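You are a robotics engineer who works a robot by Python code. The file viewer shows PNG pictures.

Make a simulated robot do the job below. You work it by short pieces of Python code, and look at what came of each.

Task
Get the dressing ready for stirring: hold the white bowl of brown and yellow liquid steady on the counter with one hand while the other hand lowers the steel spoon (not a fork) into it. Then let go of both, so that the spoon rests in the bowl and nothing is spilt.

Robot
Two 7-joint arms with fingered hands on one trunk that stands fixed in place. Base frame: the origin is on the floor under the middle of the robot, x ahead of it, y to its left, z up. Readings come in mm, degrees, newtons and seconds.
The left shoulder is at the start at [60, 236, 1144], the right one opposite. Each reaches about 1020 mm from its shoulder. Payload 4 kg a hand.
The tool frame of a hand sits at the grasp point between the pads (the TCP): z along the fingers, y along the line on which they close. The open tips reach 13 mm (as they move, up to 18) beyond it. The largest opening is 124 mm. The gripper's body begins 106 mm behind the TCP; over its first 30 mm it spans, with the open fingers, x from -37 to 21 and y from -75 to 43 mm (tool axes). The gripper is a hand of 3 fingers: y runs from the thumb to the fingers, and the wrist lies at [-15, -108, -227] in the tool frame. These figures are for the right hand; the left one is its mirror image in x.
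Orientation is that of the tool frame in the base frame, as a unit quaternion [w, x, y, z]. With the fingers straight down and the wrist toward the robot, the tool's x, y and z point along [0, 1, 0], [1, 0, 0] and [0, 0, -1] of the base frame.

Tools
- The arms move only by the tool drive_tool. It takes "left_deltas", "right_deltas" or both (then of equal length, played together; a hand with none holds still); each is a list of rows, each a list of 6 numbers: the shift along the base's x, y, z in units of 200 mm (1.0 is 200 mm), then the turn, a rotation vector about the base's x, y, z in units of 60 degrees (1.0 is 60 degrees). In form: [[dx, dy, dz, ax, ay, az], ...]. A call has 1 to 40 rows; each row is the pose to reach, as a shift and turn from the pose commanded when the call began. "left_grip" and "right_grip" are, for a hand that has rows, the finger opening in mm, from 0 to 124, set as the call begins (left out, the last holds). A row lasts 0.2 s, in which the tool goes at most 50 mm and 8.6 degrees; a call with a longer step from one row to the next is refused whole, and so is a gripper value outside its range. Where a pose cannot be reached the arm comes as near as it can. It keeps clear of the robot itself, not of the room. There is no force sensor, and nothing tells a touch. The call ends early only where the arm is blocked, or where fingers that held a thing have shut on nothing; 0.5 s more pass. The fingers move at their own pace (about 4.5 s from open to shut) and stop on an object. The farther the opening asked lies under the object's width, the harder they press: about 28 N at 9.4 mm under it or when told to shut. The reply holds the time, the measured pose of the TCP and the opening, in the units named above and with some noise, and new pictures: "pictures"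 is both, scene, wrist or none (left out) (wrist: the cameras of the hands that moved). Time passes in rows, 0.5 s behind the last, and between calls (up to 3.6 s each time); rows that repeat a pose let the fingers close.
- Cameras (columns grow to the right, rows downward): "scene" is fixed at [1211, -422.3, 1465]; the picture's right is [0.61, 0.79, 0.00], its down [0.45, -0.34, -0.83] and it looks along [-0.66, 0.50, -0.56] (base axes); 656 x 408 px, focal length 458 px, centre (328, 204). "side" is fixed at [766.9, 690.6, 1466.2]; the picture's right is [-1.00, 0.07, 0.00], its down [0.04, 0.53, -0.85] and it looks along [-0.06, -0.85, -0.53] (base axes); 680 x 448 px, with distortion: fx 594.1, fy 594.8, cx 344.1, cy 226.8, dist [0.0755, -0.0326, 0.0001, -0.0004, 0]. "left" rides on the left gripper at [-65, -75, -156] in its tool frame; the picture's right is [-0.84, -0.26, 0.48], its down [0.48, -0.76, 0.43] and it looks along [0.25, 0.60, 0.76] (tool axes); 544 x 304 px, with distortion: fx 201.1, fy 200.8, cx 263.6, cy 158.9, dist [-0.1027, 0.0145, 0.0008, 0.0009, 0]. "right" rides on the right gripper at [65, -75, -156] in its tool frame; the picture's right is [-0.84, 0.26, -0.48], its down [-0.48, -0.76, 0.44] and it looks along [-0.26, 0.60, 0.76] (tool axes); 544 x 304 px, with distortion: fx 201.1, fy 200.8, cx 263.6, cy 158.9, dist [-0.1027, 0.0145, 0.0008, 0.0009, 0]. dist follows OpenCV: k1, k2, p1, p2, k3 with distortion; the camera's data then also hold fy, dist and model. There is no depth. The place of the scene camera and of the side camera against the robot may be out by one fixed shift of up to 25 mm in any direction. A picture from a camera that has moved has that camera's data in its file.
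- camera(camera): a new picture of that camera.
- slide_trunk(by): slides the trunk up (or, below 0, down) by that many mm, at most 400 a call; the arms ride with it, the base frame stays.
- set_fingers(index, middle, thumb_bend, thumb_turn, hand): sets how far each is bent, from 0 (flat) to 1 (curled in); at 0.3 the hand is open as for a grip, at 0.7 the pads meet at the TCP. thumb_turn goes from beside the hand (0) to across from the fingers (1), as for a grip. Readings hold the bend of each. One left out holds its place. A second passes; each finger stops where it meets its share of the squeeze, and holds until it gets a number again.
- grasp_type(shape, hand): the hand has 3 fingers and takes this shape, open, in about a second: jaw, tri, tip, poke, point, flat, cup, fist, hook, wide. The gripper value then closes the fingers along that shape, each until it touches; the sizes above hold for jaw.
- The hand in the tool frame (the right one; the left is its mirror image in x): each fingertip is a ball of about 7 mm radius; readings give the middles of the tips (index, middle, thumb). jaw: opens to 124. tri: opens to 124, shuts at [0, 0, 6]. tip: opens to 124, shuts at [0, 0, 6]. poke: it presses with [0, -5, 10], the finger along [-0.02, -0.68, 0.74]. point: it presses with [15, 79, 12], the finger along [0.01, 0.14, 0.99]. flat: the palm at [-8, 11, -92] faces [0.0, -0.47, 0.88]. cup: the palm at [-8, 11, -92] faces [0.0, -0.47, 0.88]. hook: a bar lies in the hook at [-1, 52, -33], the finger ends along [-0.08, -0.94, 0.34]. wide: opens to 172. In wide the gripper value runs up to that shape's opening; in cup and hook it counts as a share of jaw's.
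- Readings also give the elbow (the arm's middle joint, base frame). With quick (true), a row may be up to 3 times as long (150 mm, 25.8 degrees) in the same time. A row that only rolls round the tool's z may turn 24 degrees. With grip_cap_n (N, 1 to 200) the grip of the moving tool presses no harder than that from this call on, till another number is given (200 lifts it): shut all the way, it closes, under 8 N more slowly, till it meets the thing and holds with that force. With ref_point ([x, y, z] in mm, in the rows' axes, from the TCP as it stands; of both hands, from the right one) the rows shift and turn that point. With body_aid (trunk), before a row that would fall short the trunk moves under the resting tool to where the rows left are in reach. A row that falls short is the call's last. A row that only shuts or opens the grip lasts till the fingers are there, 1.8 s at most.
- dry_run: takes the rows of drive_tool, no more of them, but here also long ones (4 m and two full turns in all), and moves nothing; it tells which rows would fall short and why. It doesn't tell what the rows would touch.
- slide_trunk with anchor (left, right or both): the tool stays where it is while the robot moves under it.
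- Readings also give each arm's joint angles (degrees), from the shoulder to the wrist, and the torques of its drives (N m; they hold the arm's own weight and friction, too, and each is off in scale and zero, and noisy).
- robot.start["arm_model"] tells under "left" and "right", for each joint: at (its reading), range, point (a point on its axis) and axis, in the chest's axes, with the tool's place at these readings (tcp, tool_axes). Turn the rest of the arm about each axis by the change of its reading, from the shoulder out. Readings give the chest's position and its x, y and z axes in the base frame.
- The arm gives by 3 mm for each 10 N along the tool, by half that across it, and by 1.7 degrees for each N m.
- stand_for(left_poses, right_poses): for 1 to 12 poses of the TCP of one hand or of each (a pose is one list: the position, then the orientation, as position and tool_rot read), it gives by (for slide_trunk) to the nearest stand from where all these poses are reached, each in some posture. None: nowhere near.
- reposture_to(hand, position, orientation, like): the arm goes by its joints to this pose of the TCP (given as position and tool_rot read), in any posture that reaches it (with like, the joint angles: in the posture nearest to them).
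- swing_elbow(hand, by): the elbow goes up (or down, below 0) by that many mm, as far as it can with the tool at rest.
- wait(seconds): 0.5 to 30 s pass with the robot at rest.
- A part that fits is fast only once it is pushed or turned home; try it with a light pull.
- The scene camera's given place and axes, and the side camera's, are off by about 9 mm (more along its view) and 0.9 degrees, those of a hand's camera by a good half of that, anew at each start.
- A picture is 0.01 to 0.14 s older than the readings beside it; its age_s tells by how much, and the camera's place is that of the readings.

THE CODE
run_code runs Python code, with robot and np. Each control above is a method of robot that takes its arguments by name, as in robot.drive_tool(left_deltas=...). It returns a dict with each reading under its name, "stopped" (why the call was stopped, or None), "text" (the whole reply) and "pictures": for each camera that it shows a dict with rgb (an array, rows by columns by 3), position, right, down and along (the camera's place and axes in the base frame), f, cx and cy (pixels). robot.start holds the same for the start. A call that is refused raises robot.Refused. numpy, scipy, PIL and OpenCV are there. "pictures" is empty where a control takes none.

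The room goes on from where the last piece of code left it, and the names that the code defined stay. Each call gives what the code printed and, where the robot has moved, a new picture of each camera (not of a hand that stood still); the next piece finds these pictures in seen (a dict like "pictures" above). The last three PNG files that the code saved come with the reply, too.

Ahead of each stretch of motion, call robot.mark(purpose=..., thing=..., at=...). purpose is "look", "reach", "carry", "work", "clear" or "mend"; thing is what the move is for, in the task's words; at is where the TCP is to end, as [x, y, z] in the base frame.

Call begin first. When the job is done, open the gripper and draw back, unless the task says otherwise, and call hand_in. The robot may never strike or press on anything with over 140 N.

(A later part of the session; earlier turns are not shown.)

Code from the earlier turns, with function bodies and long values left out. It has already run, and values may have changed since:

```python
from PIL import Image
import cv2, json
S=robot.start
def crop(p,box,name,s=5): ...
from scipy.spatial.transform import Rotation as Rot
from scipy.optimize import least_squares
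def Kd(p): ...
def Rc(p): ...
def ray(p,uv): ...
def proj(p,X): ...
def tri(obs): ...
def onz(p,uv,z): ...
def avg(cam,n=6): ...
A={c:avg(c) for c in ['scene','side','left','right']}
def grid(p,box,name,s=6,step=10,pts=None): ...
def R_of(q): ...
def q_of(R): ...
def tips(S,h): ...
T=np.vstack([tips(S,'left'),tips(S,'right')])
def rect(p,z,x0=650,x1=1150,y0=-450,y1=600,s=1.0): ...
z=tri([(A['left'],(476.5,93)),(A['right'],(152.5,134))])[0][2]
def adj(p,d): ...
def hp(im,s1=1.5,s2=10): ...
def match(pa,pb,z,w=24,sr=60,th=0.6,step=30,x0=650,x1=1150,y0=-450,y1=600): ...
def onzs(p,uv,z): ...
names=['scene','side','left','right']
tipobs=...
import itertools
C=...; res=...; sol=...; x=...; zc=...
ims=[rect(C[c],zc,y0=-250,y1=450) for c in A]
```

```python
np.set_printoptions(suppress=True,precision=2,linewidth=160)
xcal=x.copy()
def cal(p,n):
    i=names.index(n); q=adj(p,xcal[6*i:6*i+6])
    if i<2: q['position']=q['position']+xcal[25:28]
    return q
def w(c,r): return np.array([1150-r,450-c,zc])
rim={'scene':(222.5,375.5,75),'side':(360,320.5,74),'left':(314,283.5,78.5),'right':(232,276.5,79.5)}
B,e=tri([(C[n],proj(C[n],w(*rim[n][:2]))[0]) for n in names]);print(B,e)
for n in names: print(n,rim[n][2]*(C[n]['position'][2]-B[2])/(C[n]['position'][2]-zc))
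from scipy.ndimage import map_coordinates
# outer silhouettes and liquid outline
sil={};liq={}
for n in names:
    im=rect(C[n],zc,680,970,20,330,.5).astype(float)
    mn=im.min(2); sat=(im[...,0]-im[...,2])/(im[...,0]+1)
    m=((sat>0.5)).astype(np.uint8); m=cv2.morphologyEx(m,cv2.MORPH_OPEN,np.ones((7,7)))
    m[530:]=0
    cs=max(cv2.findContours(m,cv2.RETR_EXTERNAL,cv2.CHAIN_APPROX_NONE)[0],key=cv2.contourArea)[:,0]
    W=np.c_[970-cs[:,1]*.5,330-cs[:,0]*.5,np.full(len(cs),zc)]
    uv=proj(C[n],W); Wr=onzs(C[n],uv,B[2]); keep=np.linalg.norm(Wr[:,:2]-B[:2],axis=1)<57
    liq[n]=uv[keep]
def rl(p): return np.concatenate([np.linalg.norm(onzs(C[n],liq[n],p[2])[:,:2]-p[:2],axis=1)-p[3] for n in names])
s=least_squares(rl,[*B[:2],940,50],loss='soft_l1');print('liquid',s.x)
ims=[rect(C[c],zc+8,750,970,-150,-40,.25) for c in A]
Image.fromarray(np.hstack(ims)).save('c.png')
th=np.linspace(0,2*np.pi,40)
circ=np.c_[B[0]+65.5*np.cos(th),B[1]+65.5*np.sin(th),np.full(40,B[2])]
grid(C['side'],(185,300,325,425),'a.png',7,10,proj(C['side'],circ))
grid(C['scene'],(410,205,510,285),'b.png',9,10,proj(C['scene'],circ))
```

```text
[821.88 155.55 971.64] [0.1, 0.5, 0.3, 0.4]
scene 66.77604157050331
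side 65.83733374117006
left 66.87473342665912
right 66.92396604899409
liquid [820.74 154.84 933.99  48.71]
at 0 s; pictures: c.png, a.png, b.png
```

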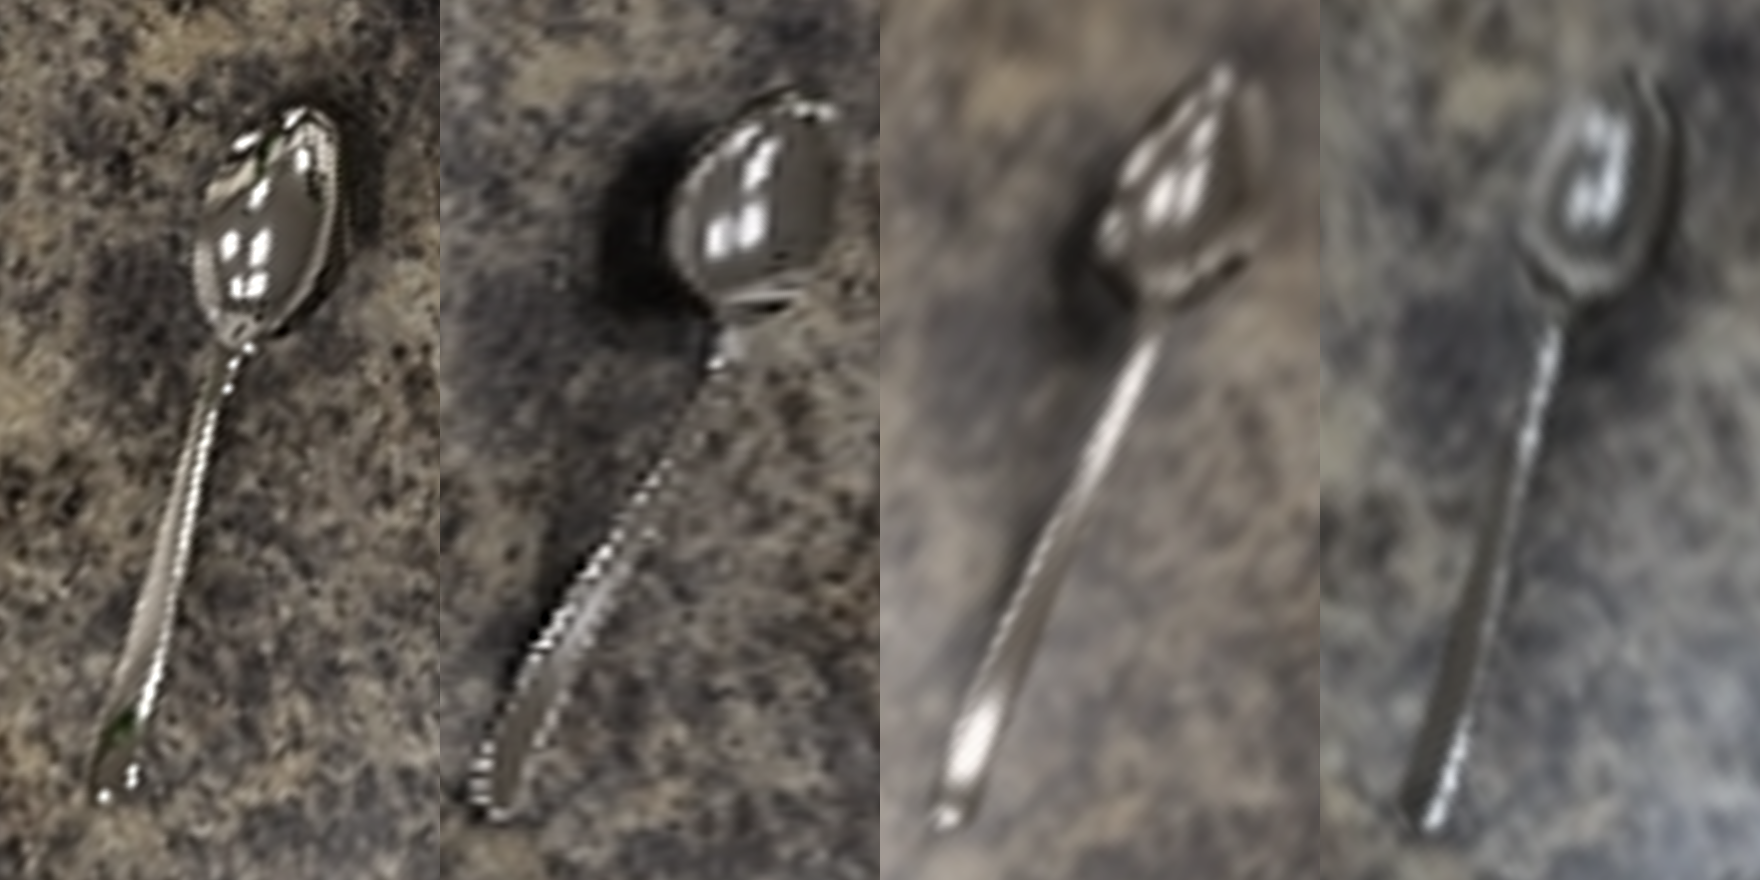

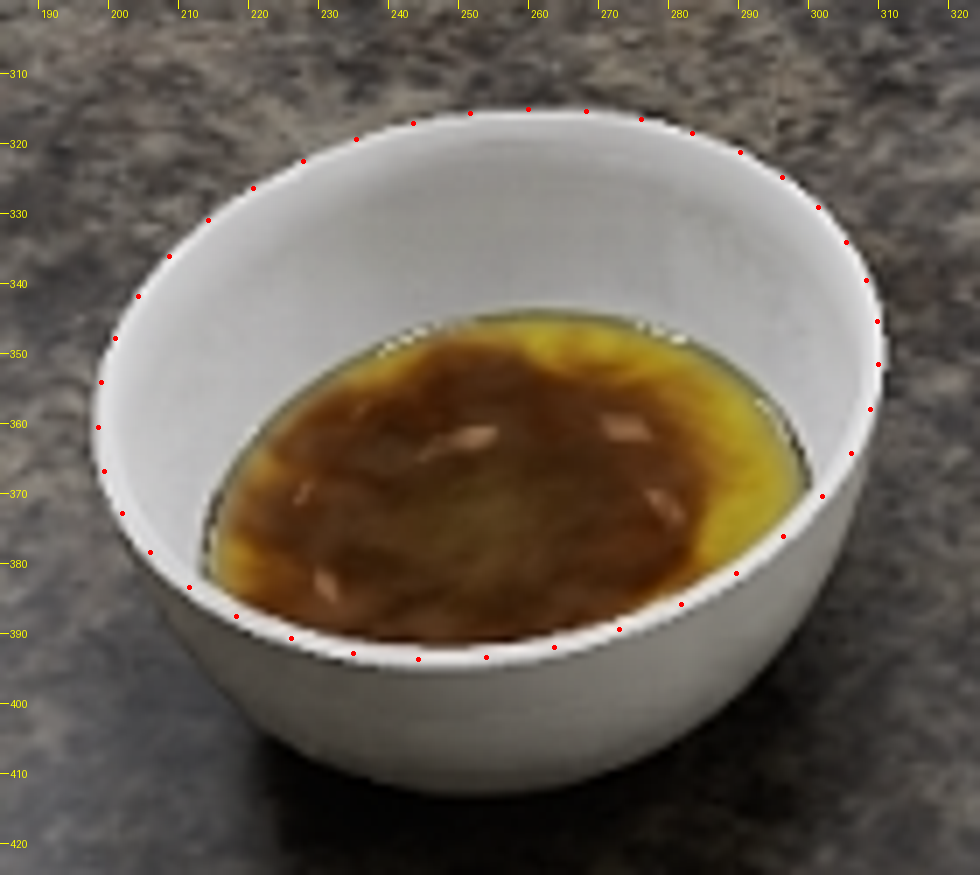

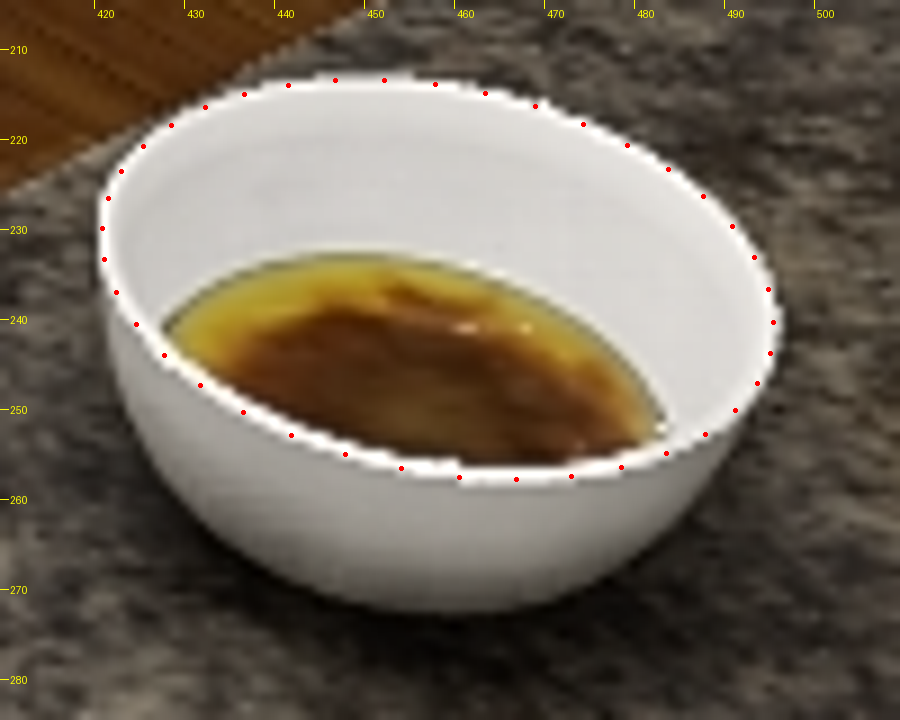

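```python
cl={'scene':[(108,805),(118,750),(135,690),(160,600),(185,500),(208,410),(230,345),(302,107)],
'side':[(48,825),(68,740),(100,670),(150,590),(200,510),(245,440),(285,350),(300,315),(365,88)],
'left':[(63,830),(95,740),(125,660),(165,570),(215,460),(265,350),(285,305),(348,65)],
'right':[(103,835),(130,730),(165,600),(200,470),(230,340),(245,300),(305,68)]}
uvs={n:proj(C[n],[[970-r*.25,-40-c*.25,zc+8] for c,r in cl[n]]) for n in names}
for i in [0,-2,-1]: print(tri([(C[n],uvs[n][i]) for n in names]))
E=tri([(C[n],uvs[n][0]) for n in names])[0];Tp=tri([(C[n],uvs[n][-1]) for n in names])[0]
u=Tp-E;u[2]=0;L=np.linalg.norm(u);u/=L;nn=np.array([-u[1],u[0],0]);print(L,u,np.degrees(np.arctan2(u[1],u[0])))
for n in ['side','left','scene']:
    o=[]
    for uv in uvs[n]:
        a,v=ray(C[n],uv);X=a+v*((E-a)@nn)/(v@nn);o.append([(X-E)@u,X[2]-zc])
    print(n,np.array(o).T)
# bowl outer profile by visual hull
masks={}
for n in names:
    g=cv2.cvtColor(C[n]['rgb'],cv2.COLOR_RGB2GRAY)
silp={'side':[(160,600),(205,680),(255,735),(330,775),(470,797),(600,778),(700,733),(790,645),(850,525)],'scene':[(112,370),(150,470),(225,555),(320,598),(440,614),(540,600),(630,555),(700,485)]}
suv={'side':np.array(silp['side'])/7+[185,300]-.5 if False else np.array(silp['side'])/7+np.array([184.5,299.5]),'scene':np.array(silp['scene'])/9+np.array([409.5,204.5])}
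Bc=np.array([821.5,155.3])
for z in range(910,975,5):
    print(z,[np.linalg.norm(onzs(C[n],suv[n],z)[:,:2]-Bc,axis=1).min().round(1) for n in suv])
grid(C['side'],(185,240,310,295),'a.png',9,10)
grid(C['scene'],(325,285,415,390),'b.png',9,10)
```

```text
(array([764.68, -62.54, 910.13]), [1.2, 1.0, 1.7, 1.2])
(array([ 888.24, -102.99,  925.54]), [0.7, 1.0, 1.2, 0.5])
(array([ 945.75, -118.79,  925.04]), [1.2, 0.9, 0.7, 1.5])
189.60851851706374 [ 0.95 -0.3   0.  ] -17.259213860996233
side [[ -0.86  21.77  40.22  60.83  81.1   98.51 121.27 130.1  188.86]
 [  0.26  -0.97   0.99   5.75  10.43  14.69  16.87  17.62  16.62]]
left [[  2.46  25.68  45.8   66.6   91.1  114.9  124.58 189.58]
 [ -1.58   0.03   2.07   6.76  12.77  18.6   20.78  16.58]]
scene [[ -2.23  15.88  32.47  57.45  86.16 111.48 127.66 189.99]
 [  0.05   4.48   5.5    7.33  11.04  14.03  12.94  14.11]]
910 [np.float64(39.5), np.float64(35.0)]
915 [np.float64(43.7), np.float64(40.4)]
920 [np.float64(48.0), np.float64(45.9)]
925 [np.float64(52.3), np.float64(50.6)]
930 [np.float64(55.8), np.float64(54.1)]
935 [np.float64(58.4), np.float64(56.9)]
940 [np.float64(60.1), np.float64(59.7)]
945 [np.float64(61.1), np.float64(60.7)]
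950 [np.float64(62.2), np.float64(62.3)]
955 [np.float64(63.6), np.float64(64.6)]
960 [np.float64(65.3), np.float64(67.4)]
965 [np.float64(67.4), np.float64(70.6)]
970 [np.float64(69.7), np.float64(74.3)]
at 0 s; pictures: a.png, b.png
```

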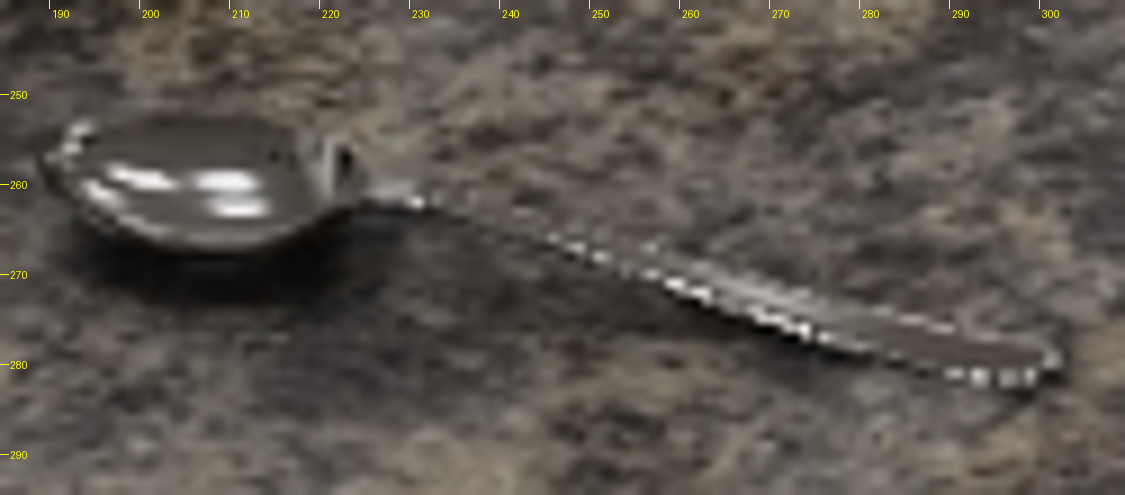

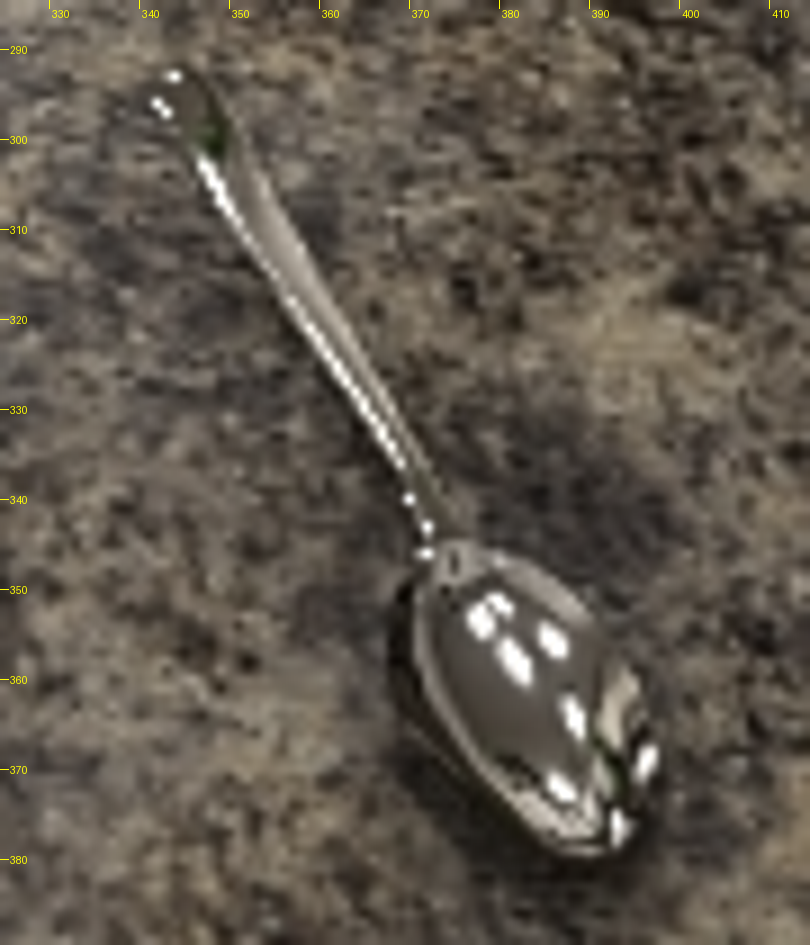

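```python
grid(C['scene'],(100,0,240,200),'a.png',6,10)
grid(C['scene'],(415,0,525,100),'b.png',9,10)
grid(C['side'],(320,0,460,105),'c.png',8,10)
```

```text
at 0 s; pictures: a.png, b.png, c.png
```

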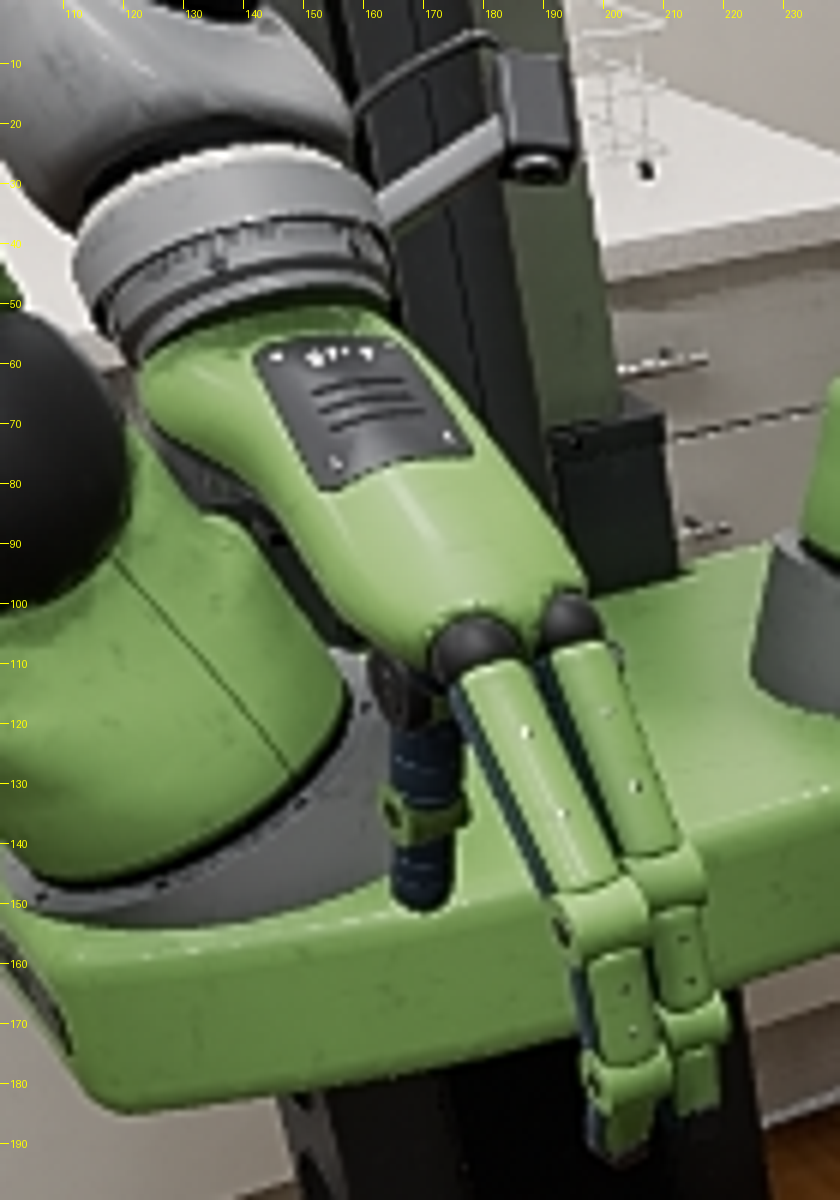

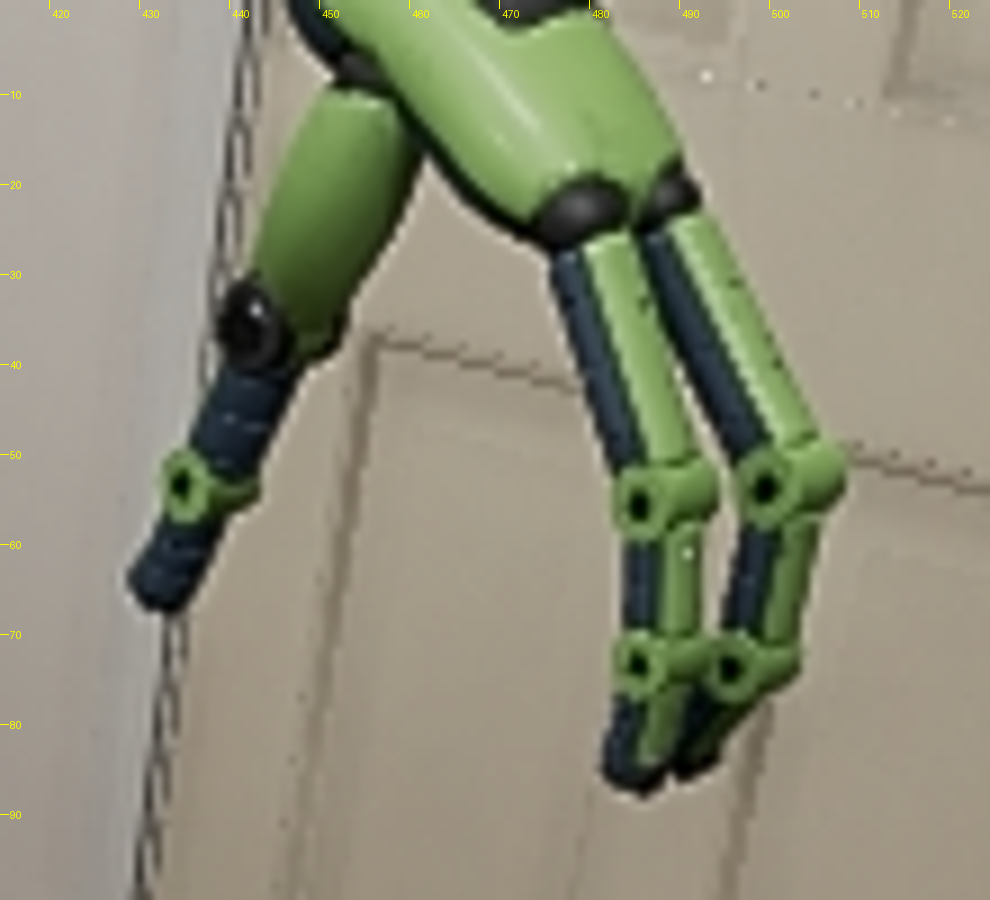

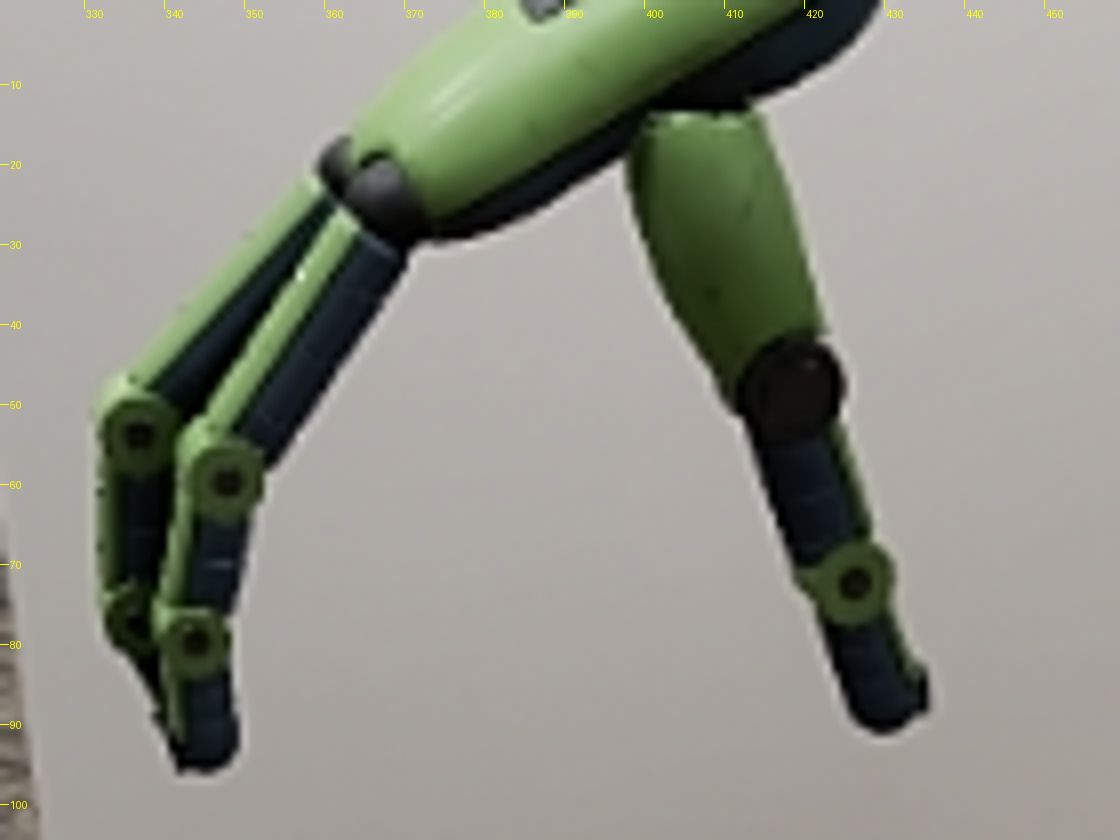

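```python
J={'iMCP':((572,628),(382,200)),'mMCP':((475,657),(355,172)),'iPIP':((665,880),(224,470)),'mPIP':((598,922),(134,422)),
'iDIP':((690,1020),(193,633)),'mDIP':((628,1082),(132,613)),'tMCP':((410,685),(785,373)),'tIP':((425,815),(848,575)),'ttip':((422,883),(882,703))}
Rr=R_of(S['right_tool_rot']);pr=np.array(S['right_position'])
for k,(a,b) in J.items():
    X,e=tri([(C['scene'],np.array(a)/6+[99.5,-.5]),(C['side'],np.array(b)/8+[319.5,-.5])]);print(k,Rr.T@(X-pr),e)
Rl=R_of(S['left_tool_rot']);pl=np.array(S['left_position'])
o1,v1=ray(C['side'],np.array((690,90))/8+[319.5,-.5]);o1=Rr.T@(o1-pr);v1=Rr.T@v1
o2,v2=ray(C['scene'],np.array((375,75))/9+[414.5,-.5]);o2=Rl.T@(o2-pl)*[-1,1,1];v2=Rl.T@v2*[-1,1,1]
t=np.linalg.lstsq(np.c_[v1,-v2],o2-o1,rcond=None)[0];print('tbase',o1+v1*t[0],o2+v2*t[1])
# handle: fit plane and profile to all four centre lines
def curve(p):
    s=np.linspace(-5,135,281); z=np.interp(s,[0,20,40,60,80,100,120,130],p[2:])
    return E*[1,1,0]+np.outer(s,u)+np.outer(p[0]+(p[1]-p[0])*s/130,nn)+np.outer(z+zc,[0,0,1])
def rs(p):
    X=curve(p);r=[]
    for n in names:
        for uv in uvs[n][:-1]:
            o,v=ray(C[n],uv);d=np.cross(X-o,v);i=np.argmin(np.linalg.norm(d,axis=1));i=min(i,len(X)-2)
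            m=np.cross(X[i+1]-X[i],v);r.append((X[i]-o)@m/np.linalg.norm(m))
    return np.r_[r,.2*np.diff(p[2:],2)]
s=least_squares(rs,[0,0,1,1,2,6,10,14,17,17]);print(s.x,s.fun)
sp=s.x
def rect2(p,z0,slope,s=.2):
    a=np.arange(200,-10,-s);b=np.arange(30,-30,-s);Bq,Aq=np.meshgrid(b,a)
    zz=np.interp(Aq.ravel(),[0,20,40,60,80,100,120,130,190],np.r_[sp[2:],15])
    W=E*[1,1,0]+np.outer(Aq.ravel(),u)+np.outer(Bq.ravel(),nn)+np.outer(zz+zc,[0,0,1])
    uv=proj(p,W).reshape(Aq.shape+(2,)).astype(np.float32)
    return cv2.remap(p['rgb'],uv[...,0],uv[...,1],cv2.INTER_CUBIC)
Image.fromarray(np.hstack([rect2(C[n],0,0) for n in names])).save('a.png')
```

```text
iMCP [ 12.25  36.73 -98.7 ] [0.3, 0.3]
mMCP [-10.48  39.49 -98.52] [0.2, 0.2]
iPIP [ 12.82  65.84 -49.88] [0.1, 0.1]
mPIP [ -9.18  81.77 -53.08] [0.2, 0.2]
iDIP [ 11.34  71.52 -18.  ] [0.2, 0.2]
mDIP [ -9.19  82.54 -15.11] [0.3, 0.3]
tMCP [  0.07 -43.96 -62.13] [0.5, 0.5]
tIP [  1.55 -59.02 -22.53] [0.9, 0.9]
ttip [  0.81 -69.04   2.09] [1.0, 1.0]
tbase [  11.71  -20.25 -117.44] [  11.84  -20.23 -116.8 ]
[ 1.02 -1.54 -0.12  0.21  1.72  5.54  9.63 13.9  16.24 16.73] [ 0.94 -0.86 -1.25 -1.02 -0.65 -0.62 -0.05  0.94 -0.64 -0.43 -0.08  0.05  0.23 -0.4  -0.24  0.07  0.15 -0.24 -0.31 -0.33  0.35  0.97  1.37  0.02  0.17  1.
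  0.08  0.68  0.24  0.46  0.05  0.04 -0.39 -0.37]
at 0 s; pictures: a.png
```

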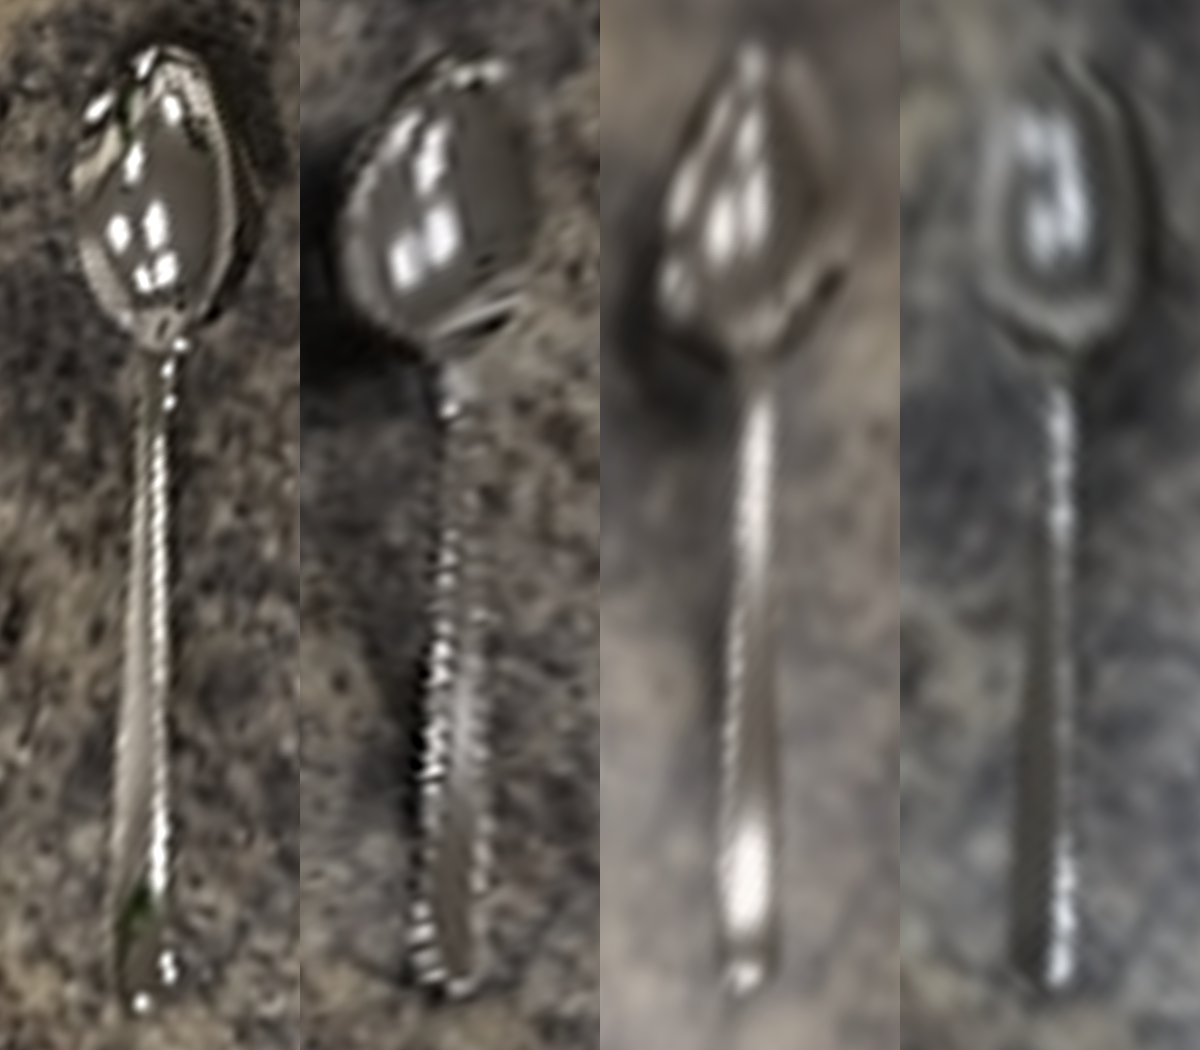

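```python
up=np.array([0,0,1.]); rad=np.radians
def rv(ax,a): return Rot.from_rotvec(np.array(ax)/np.linalg.norm(ax)*rad(a)).as_matrix()
def hand_pts(wd,left=False):
    f=wd/124
    def mix(c,o): return np.array(c)*(1-f)+np.array(o)*f
    ch=[([(12,37,-99),mix((12,35,-42),(13,66,-50)),mix((10,21,-13),(11,72,-18)),mix((8,7,6),(8,69,5))],[11,10,9,7.5]),
        ([(-10,39,-99),mix((-10,42,-37),(-9,82,-53)),mix((-9,27,-5),(-9,83,-15)),mix((-9,7,6),(-9,69,5))],[11,10,9,7.5]),
        ([(12,-20,-117),mix((0,-35,-58),(0,-44,-62)),mix((0,-23,-16),(1,-59,-22)),mix((0,-8,7),(0,-69,2))],[16,14,10,8]),
        ([(0,30,-103),(-8,-10,-128),(-12,-50,-150),(-15,-68,-175),(-15,-108,-227)],[22,26,32,45,48]),
        ([(65,-75,-156),(72,-92,-178)],[18,18])]
    P=[];Rr=[]
    for pts,rs in ch:
        pts=np.array(pts,float)
        for i in range(len(pts)-1):
            for t in np.linspace(0,1,6): P.append(pts[i]*(1-t)+pts[i+1]*t);Rr.append(rs[i]*(1-t)+rs[i+1]*t)
    P=np.array(P)
    if left:P=P*[-1,1,1]
    return P,np.array(Rr)
def left_pose(az,o,a,zp=958,r=62):
    rr=np.array([np.cos(rad(az)),np.sin(rad(az)),0])
    y=np.cos(rad(o))*rr-np.sin(rad(o))*up; z=-np.sin(rad(o))*rr-np.cos(rad(o))*up
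    R=rv(y,-a)@np.c_[np.cross(y,z),y,z]
    return np.r_[Bc,zp]+r*rr-R@[0,-.5,6],R
ang=np.degrees(np.arctan2(u[1],u[0]))-0.6
us=np.array([np.cos(rad(ang)),np.sin(rad(ang)),0]);ns=np.cross(up,us)
E0=np.r_[E[:2],zc]+1.0*nn
def spt(s,h,l=0): return E0+s*us+h*up+l*ns
def grasp_pose(a,s=80,h=11,roll=-3):
    R=rv(ns,-a)@np.c_[-us,ns,-up]; R=R@rv([1,0,0],-roll)
    return spt(s,h)-R@[0,-.5,7],R
def place(pg,Rg,psi,roll,pitch=33,rt=37,ht=13.5):
    ax=spt(190,15.5)-spt(80,10)
    Q=rv(up,psi-ang)@rv(ns,pitch)@rv(ax,roll)
    tip=np.r_[Bc,zc+ht]+rt*np.array([np.cos(rad(psi)),np.sin(rad(psi)),0])
    return tip+Q@(pg-spt(190,15.5)),Q@Rg
def reach(p,R,left): return np.linalg.norm(p+R@[15 if left else -15,-108,-227]-[60,236 if left else -236,1144])
def clr(pl,Rl,pr,Rr,wl=5,wr=28):
    a,ra=hand_pts(wl,True);b,rb=hand_pts(wr);a=a@Rl.T+pl;b=b@Rr.T+pr
    return (np.linalg.norm(a[:,None]-b[None],axis=2)-ra[:,None]-rb[None]).min()
Ls=[(65,22,20),(55,22,20),(55,22,25),(45,22,25),(45,22,30),(35,22,30),(55,30,25)]
print([ (l,round(reach(*left_pose(*l),True))) for l in Ls])
for a in [18,23]:
    pg,Rg=grasp_pose(a);print(pg,reach(pg,Rg,False),Rg@[0,1,0])
    for psi in [-18,-25,-32,-40]:
        for roll in [3,10,15]:
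            p,R=place(pg,Rg,psi,roll)
            print(a,psi,roll,p.round(),round(reach(p,R,False)),[round(clr(*left_pose(*l),p,R)) for l in Ls])
```

```text
[((65, 22, 20), 696), ((55, 22, 20), 711), ((55, 22, 25), 694), ((45, 22, 25), 712), ((45, 22, 30), 697), ((35, 22, 30), 718), ((55, 30, 25), 713)]
[839.33 -84.63 926.96] 699.5204389654731 [ 0.32  0.95 -0.05]
18 -18 3 [768. 173. 986.] 798 [-5, 4, 0, 10, 6, 16, 6]
18 -18 10 [768. 172. 986.] 775 [-5, 5, 1, 10, 7, 16, 8]
18 -18 15 [768. 171. 986.] 758 [-3, 6, 3, 11, 9, 17, 11]
18 -25 3 [771. 179. 986.] 787 [-12, -3, -6, 3, -1, 9, -1]
18 -25 10 [771. 178. 986.] 762 [-11, -2, -6, 4, 0, 10, 2]
18 -25 15 [770. 178. 986.] 744 [-9, 0, -3, 5, 3, 11, 5]
18 -32 3 [774. 185. 986.] 777 [-17, -9, -13, -4, -8, 3, -8]
18 -32 10 [774. 185. 986.] 750 [-18, -8, -13, -3, -7, 3, -5]
18 -32 15 [773. 184. 986.] 731 [-14, -6, -9, -1, -3, 5, 0]
18 -40 3 [779. 192. 986.] 768 [-17, -15, -19, -11, -16, -6, -16]
18 -40 10 [778. 191. 986.] 739 [-22, -16, -19, -11, -14, -5, -11]
18 -40 15 [778. 190. 986.] 720 [-17, -13, -14, -7, -9, -1, -5]
[838.79 -84.46 926.74] 681.2727512131461 [ 0.33  0.94 -0.05]
23 -18 3 [768. 173. 986.] 783 [-1, 3, 5, 9, 10, 17, 10]
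23 -18 10 [768. 172. 986.] 760 [-1, 8, 4, 14, 10, 20, 11]
23 -18 15 [767. 172. 986.] 743 [0, 9, 6, 15, 12, 21, 13]
23 -25 3 [771. 180. 986.] 774 [-8, 0, -2, 6, 3, 13, 2]
23 -25 10 [770. 179. 986.] 749 [-8, 2, -3, 7, 3, 13, 4]
23 -25 15 [770. 178. 986.] 731 [-6, 3, -1, 8, 6, 14, 7]
23 -32 3 [774. 186. 986.] 766 [-15, -5, -10, 1, -4, 6, -5]
23 -32 10 [773. 185. 986.] 739 [-15, -5, -10, 0, -3, 6, -3]
23 -32 15 [773. 184. 986.] 721 [-12, -3, -6, 2, 0, 8, 1]
23 -40 3 [779. 192. 986.] 759 [-21, -13, -18, -7, -12, -2, -14]
23 -40 10 [778. 191. 986.] 731 [-22, -13, -17, -8, -11, -1, -10]
23 -40 15 [777. 191. 986.] 712 [-18, -10, -13, -5, -7, 1, -5]
at 0 s; pictures: none, as the robot has not moved
```

```python
pg,Rg=grasp_pose(23)
p,R=place(pg,Rg,-18,13,pitch=34.5)
print(p,reach(p,R,False))
out=[]
for az in range(25,75,5):
    for o in [20,25,30,35]:
        for a in range(0,35,5):
            l=left_pose(az,o,a);rc=reach(*l,True)
            if rc<752: out.append((round(clr(*l,p,R)),round(rc),az,o,a))
for o in [20,25,30,35]: print(sorted([k for k in out if k[3]==o])[::-1][:12])
```

```text
[769.11 171.43 988.26] 755.3727793054818
[(27, 744, 25, 20, 25), (25, 746, 30, 20, 20), (25, 734, 25, 20, 30), (23, 734, 30, 20, 25), (22, 738, 35, 20, 20), (21, 751, 35, 20, 15), (20, 723, 30, 20, 30), (19, 725, 35, 20, 25), (18, 744, 40, 20, 15), (18, 729, 40, 20, 20), (16, 737, 45, 20, 15), (16, 712, 35, 20, 30)]
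[(25, 740, 30, 25, 30), (24, 742, 35, 25, 25), (22, 746, 40, 25, 20), (21, 728, 35, 25, 30), (19, 731, 40, 25, 25), (18, 736, 45, 25, 20), (17, 744, 50, 25, 15), (16, 717, 40, 25, 30), (15, 721, 45, 25, 25), (14, 727, 50, 25, 20), (13, 747, 60, 25, 10), (13, 736, 55, 25, 15)]
[(26, 745, 35, 30, 30), (24, 747, 40, 30, 25), (23, 752, 45, 30, 20), (21, 732, 40, 30, 30), (20, 736, 45, 30, 25), (18, 741, 50, 30, 20), (17, 749, 55, 30, 15), (17, 720, 45, 30, 30), (15, 724, 50, 30, 25), (14, 731, 55, 30, 20), (13, 739, 60, 30, 15), (12, 749, 65, 30, 10)]
[(26, 748, 40, 35, 30), (25, 751, 45, 35, 25), (22, 735, 45, 35, 30), (20, 738, 50, 35, 25), (19, 744, 55, 35, 20), (18, 751, 60, 35, 15), (18, 721, 50, 35, 30), (16, 726, 55, 35, 25), (14, 732, 60, 35, 20), (13, 740, 65, 35, 15), (13, 708, 55, 35, 30), (12, 749, 70, 35, 10)]
at 0 s; pictures: none, as the robot has not moved
```

```python
cmd={h:(np.array(S[h+'_position']),R_of(S[h+'_tool_rot'])) for h in ['left','right']}
def rows(h,poses):
    p0,R0=cmd[h]
    return [np.r_[(p-p0)/200,np.degrees(Rot.from_matrix(R@R0.T).as_rotvec())/60].tolist() for p,R in poses]
def bez(P,t):
    P=[np.array(p,float) for p in P]
    while len(P)>1: P=[a*(1-t)+b*t for a,b in zip(P,P[1:])]
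    return P[0]
def path(a,b,n,via=(),r0=0,r1=1):
    w=Rot.from_matrix(b[1]@a[1].T).as_rotvec();o=[]
    for i in range(1,n+1):
        t=i/n;s=t*t*(3-2*t);k=np.clip((t-r0)/(r1-r0),0,1);k=k*k*(3-2*k)
        o.append((bez([a[0],*via,b[0]],s),Rot.from_rotvec(w*k).as_matrix()@a[1]))
    return o
LG=left_pose(42,25,22,zp=957); RG=grasp_pose(22,s=79)
RP=place(*RG,-20,13,pitch=34.5)
LP=(LG[0]+[0,0,55],LG[1]); RPre=(RG[0]+[0,0,40],RG[1])
print(LG[0],RG[0],RP[0],reach(*LG,True),reach(*LP,True),reach(*RP,False),clr(*LG,*RP))
Lp=path(cmd['left'],LP,17,[LP[0]+[-20,20,110]],0,.9)
Rp=path(cmd['right'],RPre,17,[RPre[0]+[-20,-15,110]],0,.9)
print(robot.dry_run(left_deltas=rows('left',Lp+[LG]*5),right_deltas=rows('right',Rp+[RG,(RG[0]+[-20,0,100],RG[1]),(RP[0]+[-20,-60,80],RP[1]),(RP[0]+[-20,0,60],RP[1]),RP]))['text'])
```

```text
[868.15 200.33 961.83] [837.95 -84.19 926.79] [769.03 173.47 988.8 ] 735.8135021110994 741.5194047806369 753.8642171132716 17.805526323624413
every row is in reach
left fingertips at the last pose, as now bent (base frame): [[920.0, 233.0, 933.0], [907.0, 243.0, 927.0], [821.0, 156.0, 991.0]]
right fingertips at the last pose, as now bent (base frame): [[790.0, 239.0, 997.0], [805.0, 232.0, 993.0], [737.0, 113.0, 979.0]]
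at 0 s; pictures: scene, side
```

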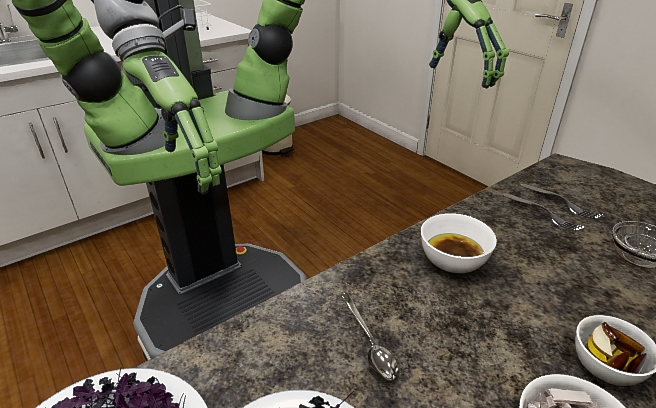

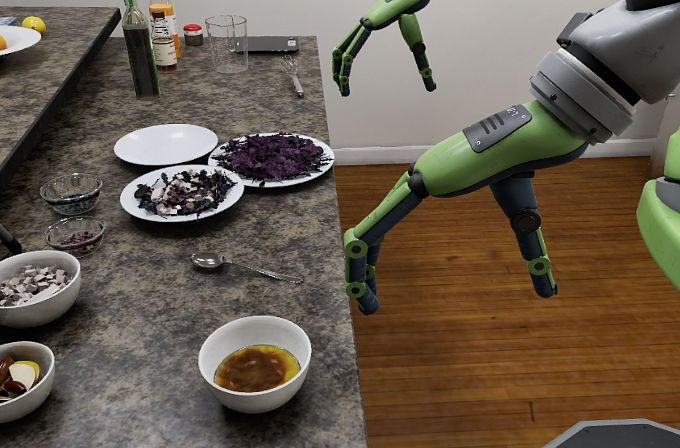

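```python
def go(L=None,R=None,**k):
    a={}
    if L:a['left_deltas']=rows('left',L)
    if R:a['right_deltas']=rows('right',R)
    r=robot.drive_tool(**a,**k)
    if L:cmd['left']=L[-1]
    if R:cmd['right']=R[-1]
    print(r['stopped']);print(r['text'])
    for h in cmd:
        if h+'_position' in r: print(h,'err',np.array(r[h+'_position'])-cmd[h][0],np.degrees(Rot.from_matrix(R_of(r[h+'_tool_rot'])@cmd[h][1].T).as_rotvec()),'\n',tips(r,h))
    return r
robot.mark(purpose='reach',thing='the white bowl (left hand) and the steel spoon (right hand)',at=RPre[0].tolist())
r1=go(Lp,Rp,left_grip=38,right_grip=28)
```

```text
None
t: 4.7
left_position: [867.4, 199.6, 1017.8]
left_tool_rot: [0.083, 0.353, 0.893, -0.268]
left_width: 38.3
left_shape: jaw
left_bend: [0.58, 0.58, 0.57, 1.0]
left_fingertips: [[-8.2, 26.8, 4.3], [9.3, 25.9, 5.0], [0.8, -27.0, 7.8]]
left_joint angles: [-2.9, 58.9, -5.7, 46.6, -13.2, 52.7, 56.3]
left_joint torques: [-9.73, -28.92, 2.13, -7.8, -0.08, -0.63, -0.05]
left_elbow: [419.8, 281.7, 1309.0]
right_position: [836.4, -84.8, 967.9]
right_tool_rot: [0.184, 0.159, 0.968, -0.055]
right_width: 28.1
right_shape: jaw
right_bend: [0.61, 0.61, 0.61, 1.0]
right_fingertips: [[7.8, 20.9, 5.0], [-9.2, 21.6, 3.6], [-0.7, -21.4, 8.1]]
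right_joint angles: [10.0, 60.5, 34.5, 68.3, -43.1, 32.2, -50.7]
right_joint torques: [-14.04, -25.62, 8.85, -7.78, -0.01, -0.6, 0.02]
right_elbow: [419.8, -332.2, 1288.0]
left joints allow a turn about the tool's z of: [90.0, -20.0]
right joints allow a turn about the tool's z of: [170.0, -50.0]
trunk travel left (down, up): [-507.0, 83.0]
chest position: [3.5, 0.5, 1143.2]
chest axes: [[1.0, 0.0, -0.0033], [0.0, 1.0, -0.0001], [0.0033, 0.0001, 1.0]]
left err [-0.75 -0.73  0.97] [ 0.25 -0.02 -0.07] 
 [[ 891.34  208.77 1005.69]
 [ 877.81  218.09  999.58]
 [ 848.28  179.48 1022.29]]
right err [-1.55 -0.61  1.11] [ 0.04  0.03 -0.21] 
 [[ 838.08  -63.66  959.35]
 [ 852.82  -67.67  966.97]
 [ 832.74 -106.53  961.69]]
at 5 s; pictures: scene, right, left, side
```

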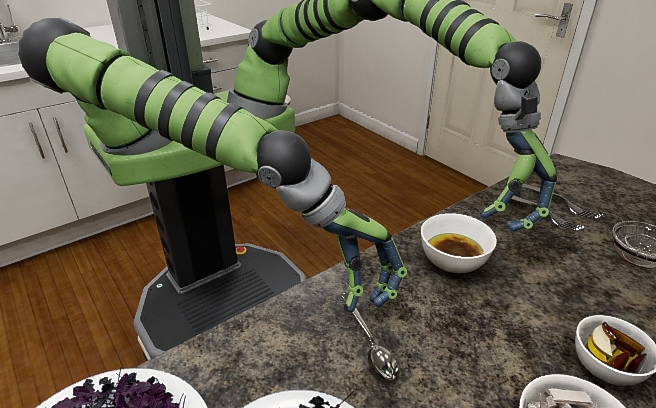

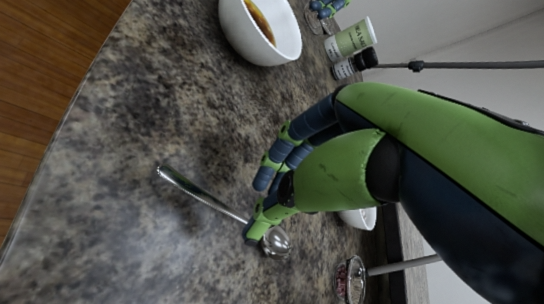

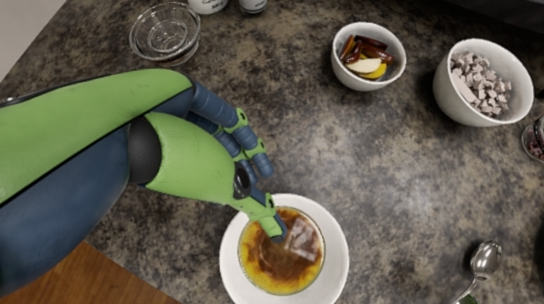

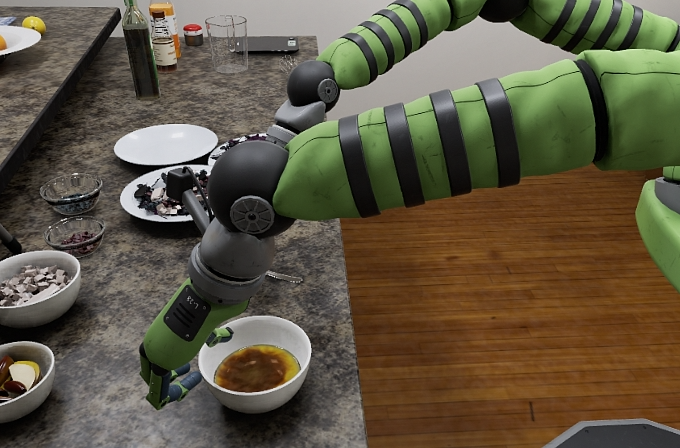

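```python
A1={c:avg(c) for c in names}; C1={c:cal(A1[c],c) for c in names}
T1=np.vstack([tips(r1,'left'),tips(r1,'right')])
def reg(p,refs=('scene','side')):
    q=p
    for sr in [10,5]:
        ms=[(n,match(C[n],q,zc,sr=sr,step=24)) for n in refs]
        W=np.vstack([onzs(C[n],m[:,0],zc) for n,m in ms if len(m)]);uv=np.vstack([m[:,1] for n,m in ms if len(m)])
        s=least_squares(lambda d:(proj(adj(p,d),W)-uv).ravel(),np.zeros(6),loss='cauchy',f_scale=.3); q=adj(p,s.x)
    print(len(W),np.median(abs(s.fun)),'cam shift',q['position']-p['position'],s.x[3:])
    return q
def carry(p,q,X): return (np.array(X)-p['position'])@Rc(p).T@Rc(q)+q['position']
D1={}
for h,i in [('left',0),('right',3)]:
    D1[h]=reg(C1[h]); print(h,carry(C1[h],D1[h],T1[i:i+3])-T1[i:i+3])
line=np.array([spt(s_,h_) for s_,h_ in zip([0,20,40,60,80,100,120,130,190],np.r_[sp[2:],15.5])])
grid(C1['scene'],(325,170,565,390),'a.png',5,10,proj(C1['scene'],np.vstack([T1,line])))
grid(D1['right'],(145,135,305,270),'b.png',7,10,np.vstack([proj(C1['right'],T1[3:]),proj(D1['right'],line)]))
grid(C1['side'],(125,300,325,425),'c.png',6,10,proj(C1['side'],T1))
```

```text
218 0.06714605092180648 cam shift [ 0.72  0.16 -1.08] [-0.19  0.1   0.06]
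left [[ 1.13  0.69 -0.99]
 [ 1.13  0.69 -1.  ]
 [ 1.13  0.59 -1.17]]
145 0.08661036937321853 cam shift [-2.23  1.16 -1.12] [ 0.05 -0.12 -0.03]
right [[-1.94  1.06 -0.86]
 [-1.96  1.03 -0.84]
 [-2.    1.06 -0.89]]
at 5 s; pictures: a.png, b.png, c.png
```

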